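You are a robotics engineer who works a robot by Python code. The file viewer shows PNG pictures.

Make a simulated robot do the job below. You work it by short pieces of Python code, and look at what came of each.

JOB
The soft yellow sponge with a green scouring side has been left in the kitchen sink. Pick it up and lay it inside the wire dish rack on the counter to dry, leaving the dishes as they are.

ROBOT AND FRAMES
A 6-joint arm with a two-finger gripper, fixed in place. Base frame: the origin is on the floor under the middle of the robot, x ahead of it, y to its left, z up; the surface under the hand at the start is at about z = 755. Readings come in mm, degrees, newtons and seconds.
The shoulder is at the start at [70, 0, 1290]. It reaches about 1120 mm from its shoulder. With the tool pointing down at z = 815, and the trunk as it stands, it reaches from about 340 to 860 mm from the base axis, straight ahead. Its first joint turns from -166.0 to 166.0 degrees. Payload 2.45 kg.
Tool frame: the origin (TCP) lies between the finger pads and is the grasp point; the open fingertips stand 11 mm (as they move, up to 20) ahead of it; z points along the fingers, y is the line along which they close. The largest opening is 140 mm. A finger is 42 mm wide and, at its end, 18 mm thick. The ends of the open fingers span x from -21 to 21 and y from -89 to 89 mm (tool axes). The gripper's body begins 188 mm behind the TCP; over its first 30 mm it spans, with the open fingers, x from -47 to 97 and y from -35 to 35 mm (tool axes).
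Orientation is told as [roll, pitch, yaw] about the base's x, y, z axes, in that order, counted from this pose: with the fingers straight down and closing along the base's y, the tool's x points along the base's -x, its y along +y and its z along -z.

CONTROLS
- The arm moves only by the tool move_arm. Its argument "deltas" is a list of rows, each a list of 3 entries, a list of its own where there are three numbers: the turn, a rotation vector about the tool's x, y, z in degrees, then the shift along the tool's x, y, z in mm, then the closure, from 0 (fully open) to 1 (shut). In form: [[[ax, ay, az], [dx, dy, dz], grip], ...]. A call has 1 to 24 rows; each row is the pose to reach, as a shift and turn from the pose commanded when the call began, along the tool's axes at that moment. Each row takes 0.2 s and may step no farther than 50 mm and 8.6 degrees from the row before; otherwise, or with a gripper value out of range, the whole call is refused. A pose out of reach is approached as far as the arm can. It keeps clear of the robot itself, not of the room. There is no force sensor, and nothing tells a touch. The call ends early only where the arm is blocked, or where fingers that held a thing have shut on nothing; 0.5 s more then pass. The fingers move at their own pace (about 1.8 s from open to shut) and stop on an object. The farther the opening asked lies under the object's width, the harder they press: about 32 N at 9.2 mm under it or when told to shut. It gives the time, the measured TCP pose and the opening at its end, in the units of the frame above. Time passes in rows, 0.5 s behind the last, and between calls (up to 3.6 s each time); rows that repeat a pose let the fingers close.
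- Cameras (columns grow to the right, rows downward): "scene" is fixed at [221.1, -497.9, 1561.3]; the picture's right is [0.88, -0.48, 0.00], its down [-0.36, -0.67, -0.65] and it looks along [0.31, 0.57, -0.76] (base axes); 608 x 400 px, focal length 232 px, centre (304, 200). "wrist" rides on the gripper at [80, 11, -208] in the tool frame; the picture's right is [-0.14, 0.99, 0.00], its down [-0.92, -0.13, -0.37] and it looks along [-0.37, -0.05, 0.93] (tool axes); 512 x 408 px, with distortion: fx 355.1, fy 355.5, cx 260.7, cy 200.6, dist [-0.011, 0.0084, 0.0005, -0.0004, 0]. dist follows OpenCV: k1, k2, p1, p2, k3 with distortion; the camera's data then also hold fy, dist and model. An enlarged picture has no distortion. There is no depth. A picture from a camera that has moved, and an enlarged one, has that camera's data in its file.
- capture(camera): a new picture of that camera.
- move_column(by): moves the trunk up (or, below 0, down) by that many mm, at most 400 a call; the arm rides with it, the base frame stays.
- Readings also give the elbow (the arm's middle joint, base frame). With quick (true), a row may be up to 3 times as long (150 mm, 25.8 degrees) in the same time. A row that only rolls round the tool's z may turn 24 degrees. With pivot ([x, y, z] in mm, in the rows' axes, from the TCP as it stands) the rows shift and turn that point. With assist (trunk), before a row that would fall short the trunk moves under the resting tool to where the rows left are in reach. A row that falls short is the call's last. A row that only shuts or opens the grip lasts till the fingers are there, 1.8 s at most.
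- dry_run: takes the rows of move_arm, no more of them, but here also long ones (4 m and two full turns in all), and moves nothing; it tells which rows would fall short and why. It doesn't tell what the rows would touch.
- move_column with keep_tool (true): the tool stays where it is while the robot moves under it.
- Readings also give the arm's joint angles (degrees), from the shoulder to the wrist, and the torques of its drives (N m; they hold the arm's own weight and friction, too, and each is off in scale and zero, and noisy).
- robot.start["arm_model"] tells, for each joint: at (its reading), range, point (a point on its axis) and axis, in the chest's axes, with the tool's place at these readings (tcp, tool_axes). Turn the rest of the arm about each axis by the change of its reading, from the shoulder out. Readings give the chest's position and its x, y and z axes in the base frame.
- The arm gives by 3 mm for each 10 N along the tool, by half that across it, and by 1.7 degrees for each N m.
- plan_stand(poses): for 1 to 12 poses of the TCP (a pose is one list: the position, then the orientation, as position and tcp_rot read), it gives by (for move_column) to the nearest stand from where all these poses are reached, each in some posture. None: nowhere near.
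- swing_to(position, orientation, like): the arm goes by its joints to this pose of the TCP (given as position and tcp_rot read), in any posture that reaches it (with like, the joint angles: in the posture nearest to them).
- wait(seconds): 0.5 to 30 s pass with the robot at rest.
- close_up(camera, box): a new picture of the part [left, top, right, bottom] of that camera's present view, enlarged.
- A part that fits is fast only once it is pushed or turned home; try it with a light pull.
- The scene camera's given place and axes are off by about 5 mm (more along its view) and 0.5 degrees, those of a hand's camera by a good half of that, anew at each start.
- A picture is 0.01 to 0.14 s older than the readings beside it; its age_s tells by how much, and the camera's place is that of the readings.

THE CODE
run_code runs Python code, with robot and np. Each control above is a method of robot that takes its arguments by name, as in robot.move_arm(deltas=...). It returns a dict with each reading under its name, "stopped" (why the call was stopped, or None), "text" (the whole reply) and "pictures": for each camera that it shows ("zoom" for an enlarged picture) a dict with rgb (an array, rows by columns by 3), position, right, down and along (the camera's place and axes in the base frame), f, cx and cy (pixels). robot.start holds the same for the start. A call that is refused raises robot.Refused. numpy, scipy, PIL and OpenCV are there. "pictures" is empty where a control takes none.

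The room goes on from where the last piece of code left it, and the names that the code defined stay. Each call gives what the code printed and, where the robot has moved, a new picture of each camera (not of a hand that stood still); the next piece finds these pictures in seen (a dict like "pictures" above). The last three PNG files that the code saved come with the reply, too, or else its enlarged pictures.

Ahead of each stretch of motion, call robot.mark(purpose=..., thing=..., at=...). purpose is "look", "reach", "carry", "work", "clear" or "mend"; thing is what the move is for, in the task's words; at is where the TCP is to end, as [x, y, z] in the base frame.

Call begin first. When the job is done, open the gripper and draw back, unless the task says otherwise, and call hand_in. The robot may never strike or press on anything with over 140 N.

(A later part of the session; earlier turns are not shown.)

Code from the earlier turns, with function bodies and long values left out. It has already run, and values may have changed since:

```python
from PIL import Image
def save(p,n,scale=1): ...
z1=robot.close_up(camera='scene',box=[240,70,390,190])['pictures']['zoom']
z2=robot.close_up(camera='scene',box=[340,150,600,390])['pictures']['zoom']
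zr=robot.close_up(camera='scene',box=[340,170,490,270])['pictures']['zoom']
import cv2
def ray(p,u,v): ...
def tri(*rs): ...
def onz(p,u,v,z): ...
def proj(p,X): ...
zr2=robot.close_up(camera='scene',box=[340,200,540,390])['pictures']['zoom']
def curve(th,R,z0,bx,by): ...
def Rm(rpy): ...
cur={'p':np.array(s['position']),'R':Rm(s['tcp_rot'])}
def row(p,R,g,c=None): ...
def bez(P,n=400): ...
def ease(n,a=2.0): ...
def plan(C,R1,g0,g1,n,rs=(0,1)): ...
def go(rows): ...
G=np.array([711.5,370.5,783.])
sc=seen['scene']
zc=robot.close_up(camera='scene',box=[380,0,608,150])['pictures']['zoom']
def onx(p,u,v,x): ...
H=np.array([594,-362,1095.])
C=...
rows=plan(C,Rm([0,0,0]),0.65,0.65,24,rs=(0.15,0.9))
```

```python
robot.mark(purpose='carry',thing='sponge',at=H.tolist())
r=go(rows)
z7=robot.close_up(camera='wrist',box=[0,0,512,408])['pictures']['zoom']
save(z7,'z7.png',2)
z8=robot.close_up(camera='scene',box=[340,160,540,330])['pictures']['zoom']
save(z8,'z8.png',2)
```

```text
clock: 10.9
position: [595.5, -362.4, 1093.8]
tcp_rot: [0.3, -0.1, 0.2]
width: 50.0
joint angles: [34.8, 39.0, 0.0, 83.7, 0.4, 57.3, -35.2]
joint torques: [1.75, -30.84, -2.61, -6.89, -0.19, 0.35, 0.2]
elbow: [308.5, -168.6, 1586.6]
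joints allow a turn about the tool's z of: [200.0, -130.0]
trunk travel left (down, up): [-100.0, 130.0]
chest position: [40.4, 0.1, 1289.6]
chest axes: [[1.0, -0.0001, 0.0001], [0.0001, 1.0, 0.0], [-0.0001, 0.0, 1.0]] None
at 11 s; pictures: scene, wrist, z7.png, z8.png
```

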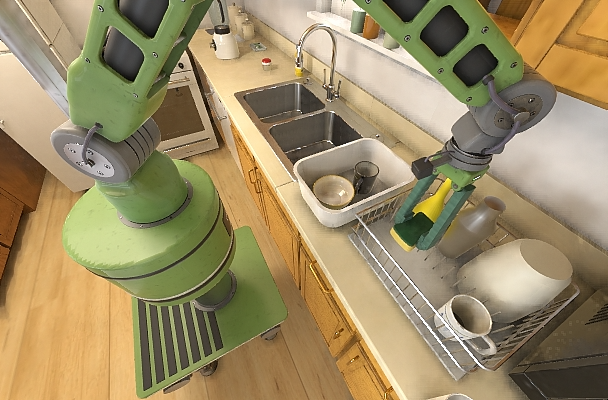

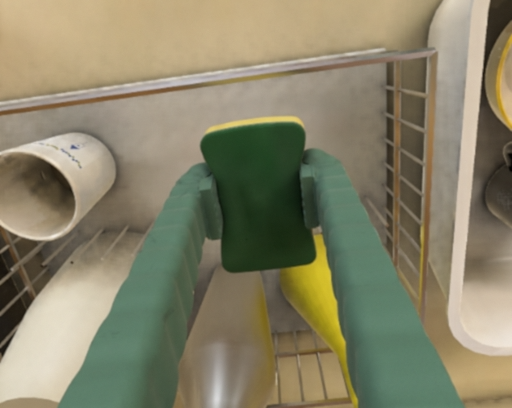

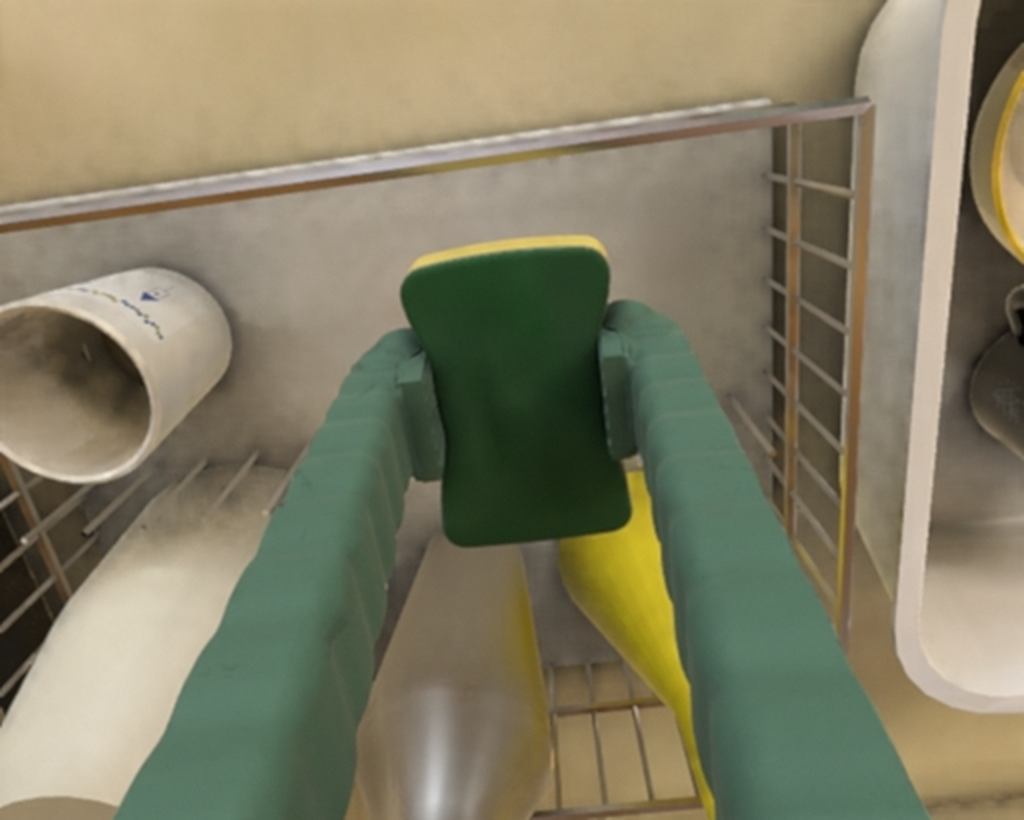

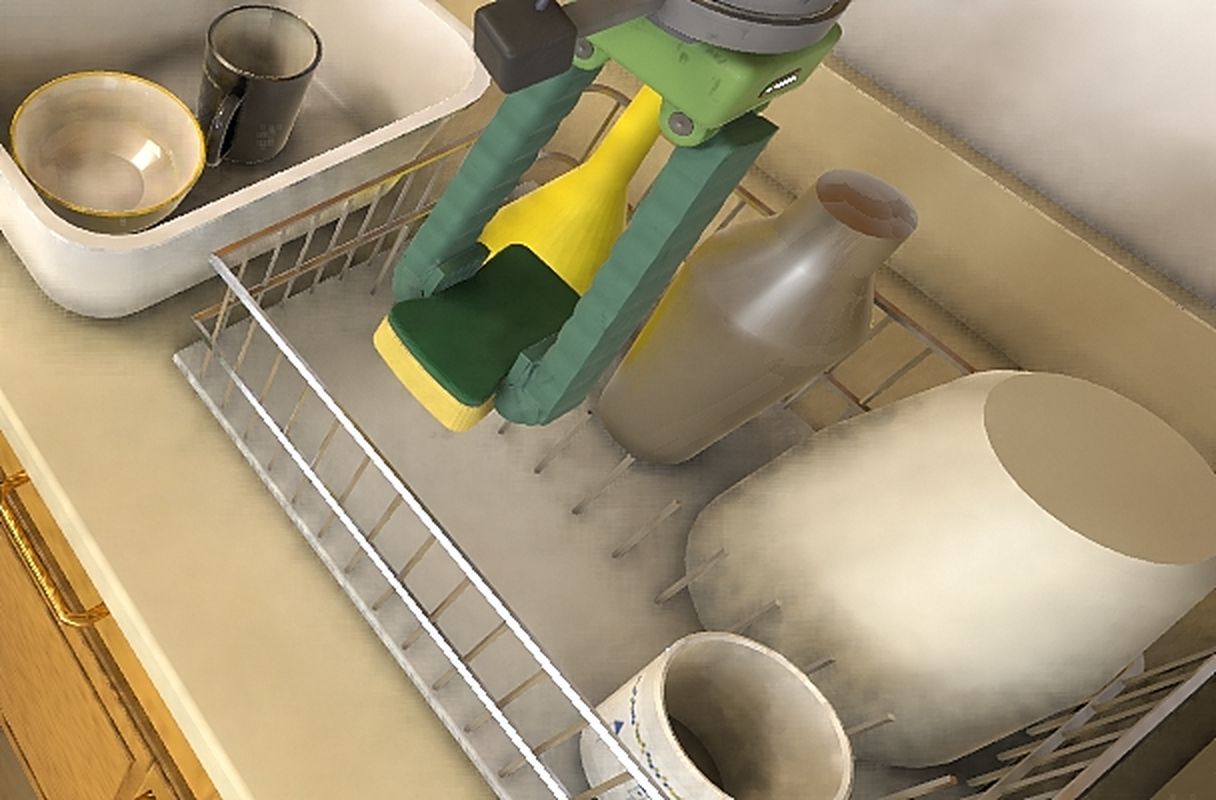

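```python
def t2(a,pa,b,pb): return tri(ray(a,pa[0]/2,pa[1]/2),ray(b,pb[0]/2,pb[1]/2))
print('rail corner',t2(z7,(866,106),zr,(137,358)))
print('tray corner',t2(z7,(771,100),zr,(70,523)))
print('peg1 base',t2(z7,(733,398),zr,(408,420)))
print('peg1 top',t2(z7,(773,455),zr,(463,309)))
for z in (935,940,945):
    print(z,'peg base',onz(z7,733/2,398/2,z),onz(z7,256/2,454/2,z),onz(z7,206/2,460/2,z),onz(z7,306/2,448/2,z))
print('rail inner',onz(z7,500/2,163/2,1045),onz(z7,100/2,219/2,1045))
for a,b in [((400,272),(478,412)),((610,243),(383,310)),((634,528),(522,240))]:
    print('sponge top',t2(z7,a,z8,b),onz(z7,a[0]/2,a[1]/2,1103))
print('sponge bottom',t2(z7,(408,258),z8,(455,434)),t2(z7,(603,234),z8,(372,336)))
Rc=Rm(r['tcp_rot']);pc=np.array(r['position'])
for sgn in (1,-1):
  for xx in (21,-21):
    X=pc+Rc@np.array([xx,sgn*36,15]);print(proj(z8,X)*2,proj(z7,X)*2)
```

```text
rail corner (array([ 524.7, -236.9, 1054.2]), [1.7, 1.7])
tray corner (array([ 520.7, -231. ,  943.8]), [1.6, 1.6])
peg1 base (array([ 669.8, -253.4,  941.2]), [0.4, 0.4])
peg1 top (array([ 665.3, -256.9, 1019.7]), [0.5, 0.5])
935 peg base [ 672.4 -251.3  935. ] [ 670.  -523.5  935. ] [ 669.9 -553.   935. ] [ 670.2 -494.2  935. ]
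940 peg base [ 670.2 -252.7  940. ] [ 667.9 -521.2  940. ] [ 667.8 -550.3  940. ] [ 668.1 -492.3  940. ]
945 peg base [ 668.1 -254.   945. ] [ 665.8 -518.8  945. ] [ 665.6 -547.5  945. ] [ 666.  -490.3  945. ]
rail inner [ 526.8 -358.7 1045. ] [ 526.4 -501.3 1045. ]
sponge top (array([ 550.2, -390.6, 1101.3]), [1.5, 1.5]) [ 548.9 -389.  1103. ]
sponge top (array([ 547.8, -329.6, 1107.5]), [0.7, 0.7]) [ 548.8 -329.7 1103. ]
sponge top (array([ 636. , -331.6, 1112.5]), [1.0, 1.0]) [ 641.3 -330.  1103. ]
sponge bottom (array([ 549. , -390.1, 1078.9]), [0.2, 0.2]) (array([ 549.4, -329.3, 1082.7]), [0.1, 0.1])
[402.70804087 316.37249747] [618.27700963 309.19147734]
[461.63777144 284.75185166] [628.84762336 427.57589167]
[506.49914493 425.28742045] [398.83273235 338.61589357]
[567.32578533 388.7449864 ] [422.90422704 453.37591922]
at 11 s; pictures: none, as the robot has not moved
```

```python
z9=robot.close_up(camera='scene',box=[380,205,450,260])['pictures']['zoom']
im=cv2.resize(np.asarray(z9['rgb']).astype(np.uint8),None,fx=2,fy=2,interpolation=cv2.INTER_CUBIC)
for xy in [(549,-390),(549,-329)]:
    for z in range(1060,1115,10):
        q=(proj(z9,[*xy,z])*2).astype(int);cv2.circle(im,tuple(q),3,(255,0,0),-1);cv2.putText(im,str(z),(q[0]+6,q[1]+10),0,0.45,(255,0,0),1)
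Image.fromarray(im).save('z9.png')
z10=robot.close_up(camera='wrist',box=[160,100,360,280])['pictures']['zoom'];save(z10,'z10.png',2)
```

```text
at 11 s; pictures: z9.png, z10.png
```

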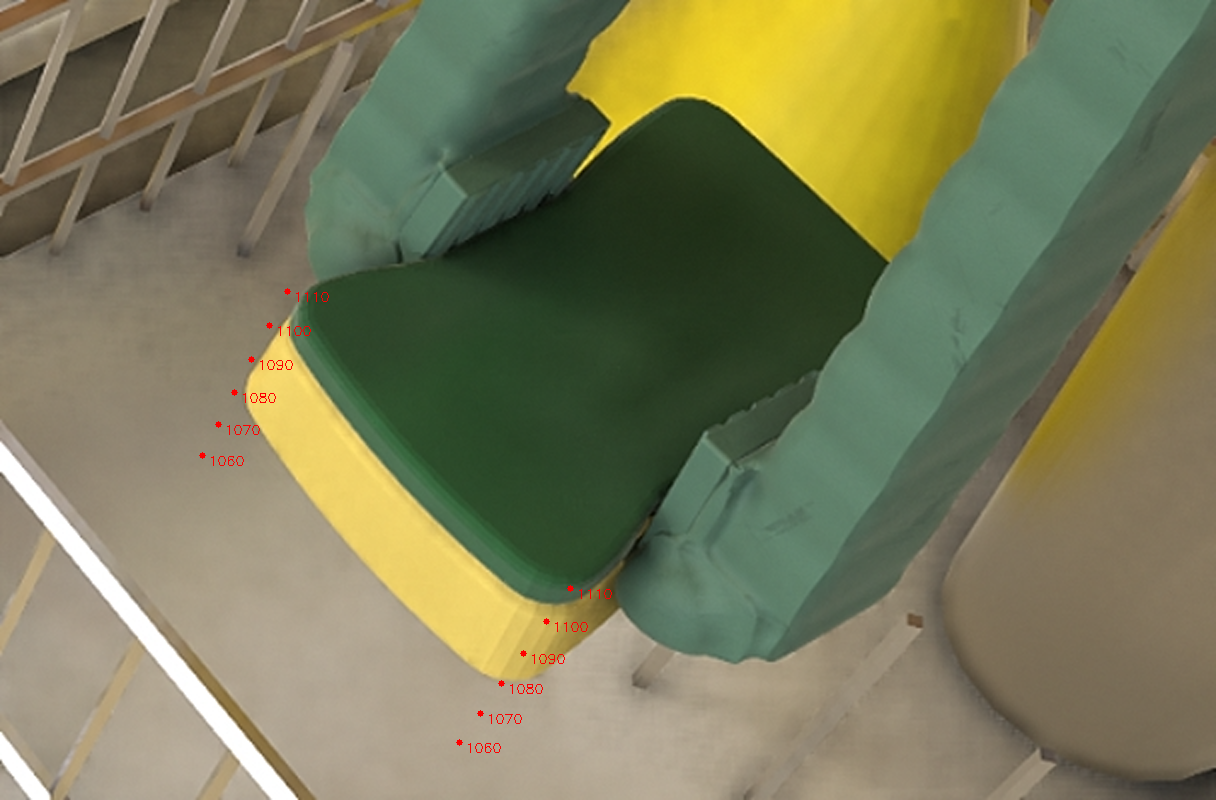

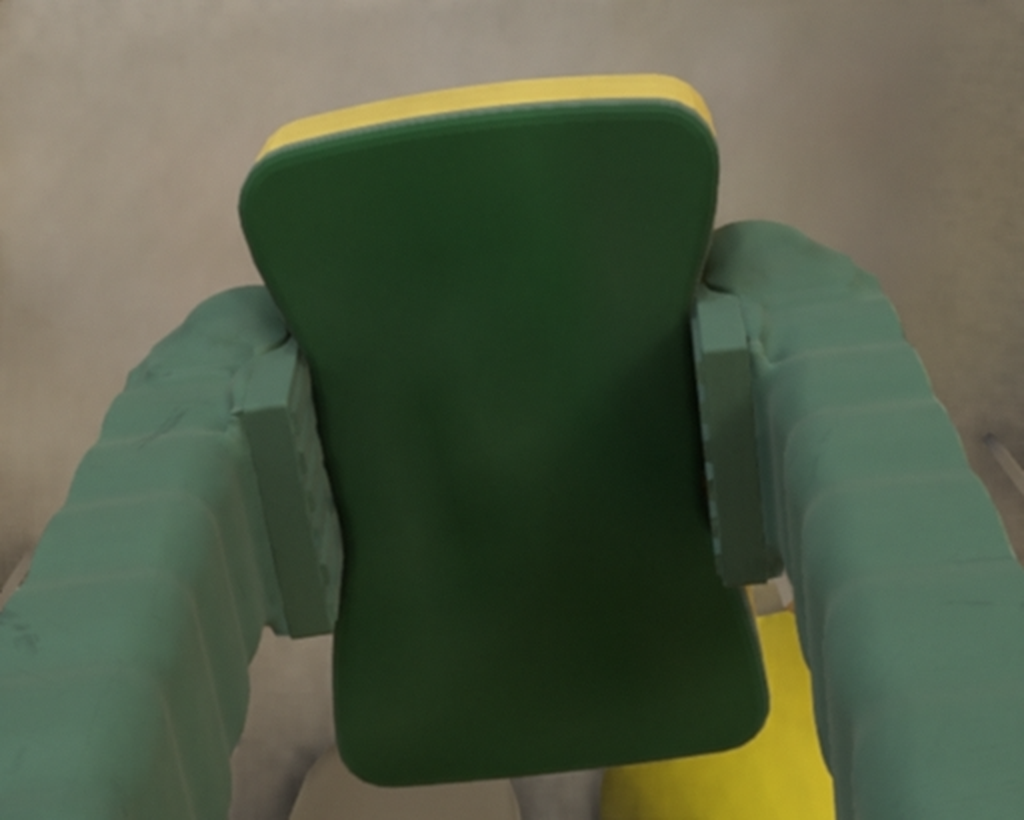

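```python
Pp=np.array([595,-362,964.5])
rows=plan(bez([cur['p'],Pp]),cur['R'],0.65,0.65,7)
robot.mark(purpose='carry',thing='sponge',at=Pp.tolist())
r=go(rows)
z11=robot.close_up(camera='scene',box=[360,215,460,295])['pictures']['zoom'];save(z11,'z11.png',2)
```

```text
max step 26.1 0.0
clock: 12.6
position: [597.1, -362.7, 962.6]
tcp_rot: [0.2, -0.1, 0.2]
width: 50.0
joint angles: [34.6, 49.5, 0.0, 86.1, 0.4, 44.3, -35.1]
joint torques: [1.22, -31.62, -2.69, -6.4, -0.03, 0.2, -0.02]
elbow: [350.1, -194.6, 1529.2]
joints allow a turn about the tool's z of: [200.0, -130.0]
trunk travel left (down, up): [-100.0, 130.0]
chest position: [40.6, 0.1, 1289.5]
chest axes: [[1.0, 0.0, -0.0001], [0.0, 1.0, 0.0], [0.0001, 0.0, 1.0]] None
at 13 s; pictures: scene, wrist, z11.png
```

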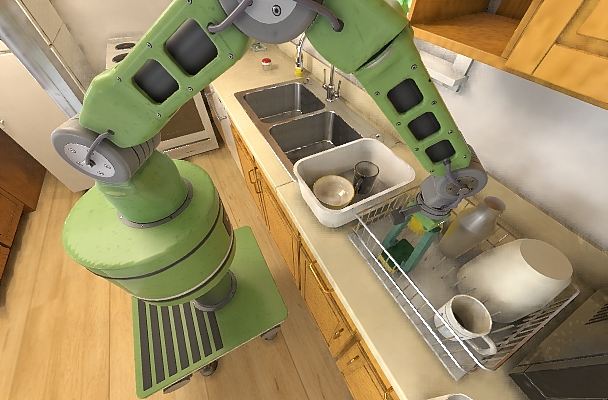

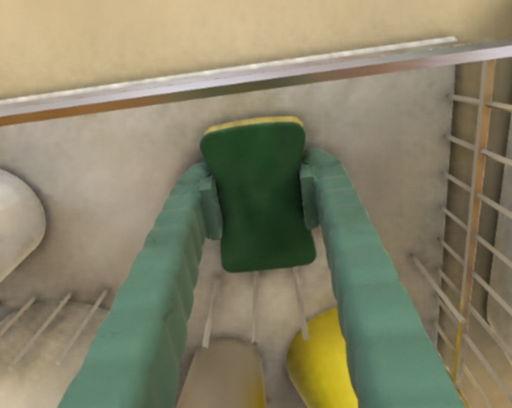

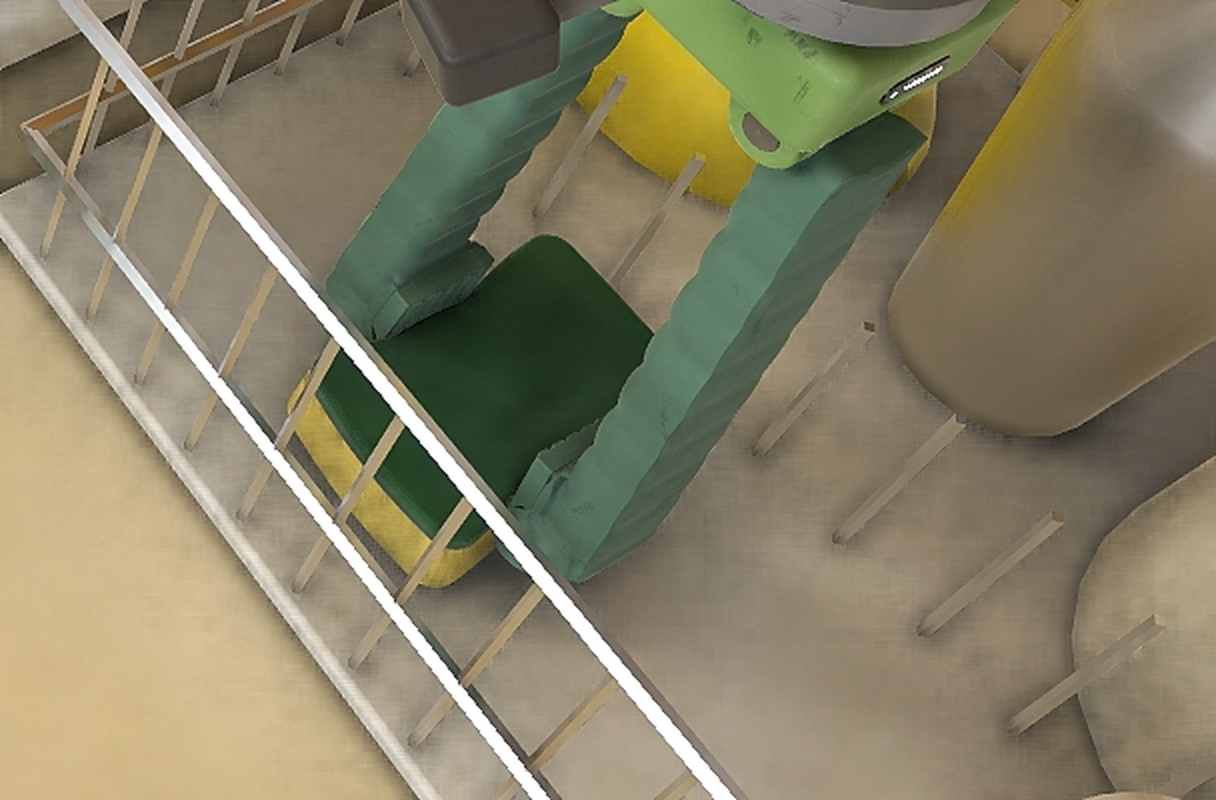

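```python
E=np.array([555,-345,1170.])
rows=[row(cur['p'],cur['R'],0.36)]+plan(bez([cur['p'],[595,-362,1080],[595,-362,1130],E]),cur['R'],0.36,0.0,8,rs=(0.15,0.95))
print(robot.dry_run(deltas=rows)['text'])
robot.mark(purpose='clear',thing='sponge',at=E.tolist())
r=go(rows)
z12=robot.close_up(camera='scene',box=[340,150,600,390])['pictures']['zoom']
Image.fromarray(np.hstack([z2['rgb'],z12['rgb']]).astype(np.uint8)).save('cmp.png')
z13=robot.close_up(camera='scene',box=[360,215,460,295])['pictures']['zoom'];save(z13,'z13.png',1.5)
```

```text
max step 36.1 0.0
every row is in reach
clock: 15.6
position: [556.5, -345.5, 1169.5]
tcp_rot: [-0.1, -0.2, 0.2]
width: 139.5
joint angles: [35.5, 29.2, 0.0, 88.7, 0.2, 61.9, -35.8]
joint torques: [2.46, -27.3, -2.98, -8.39, -0.1, 0.32, 0.05]
elbow: [263.1, -135.8, 1633.2]
joints allow a turn about the tool's z of: [200.0, -130.0]
trunk travel left (down, up): [-100.0, 130.0]
chest position: [40.4, 0.1, 1289.5]
chest axes: [[1.0, 0.0, 0.0001], [0.0, 1.0, 0.0], [-0.0001, 0.0, 1.0]] None
at 16 s; pictures: scene, wrist, cmp.png, z13.png
```

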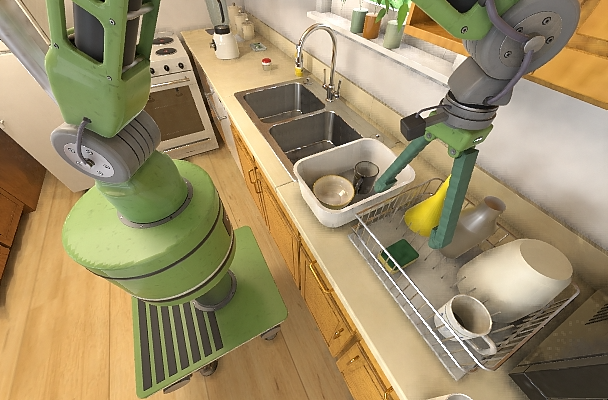

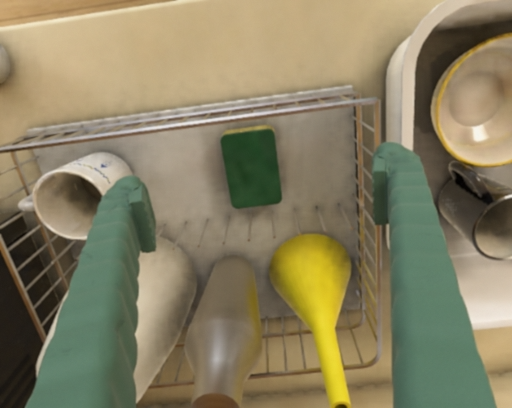

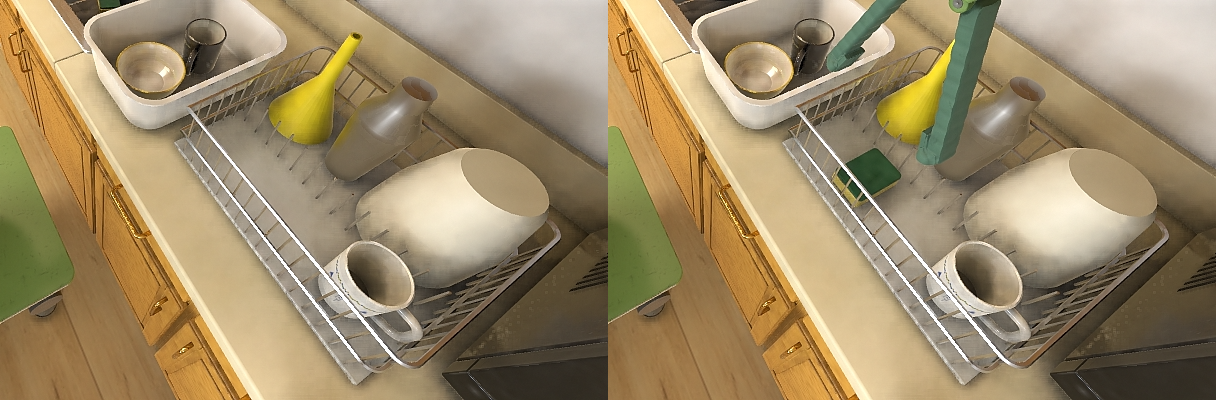

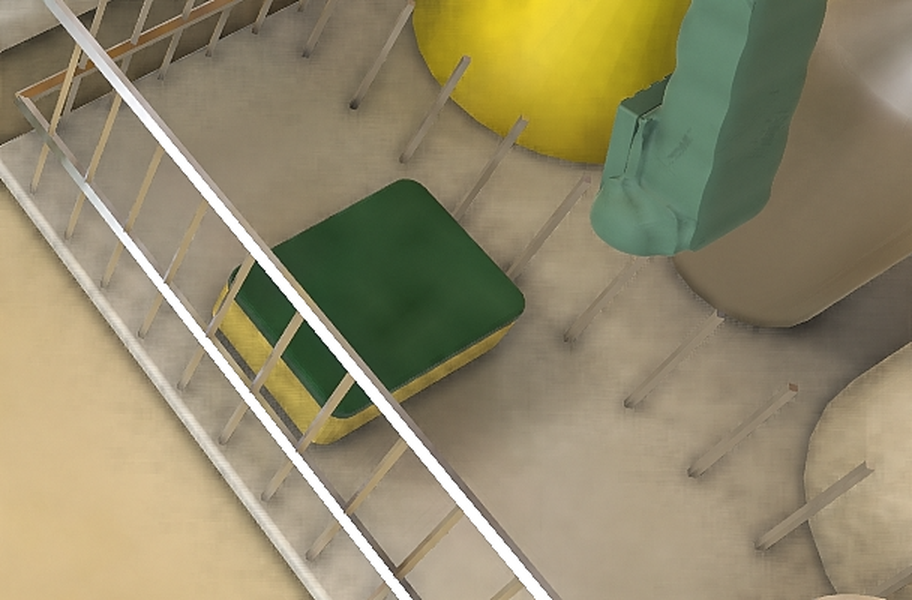

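Request:
hand_in()

```text
Handed in.
```

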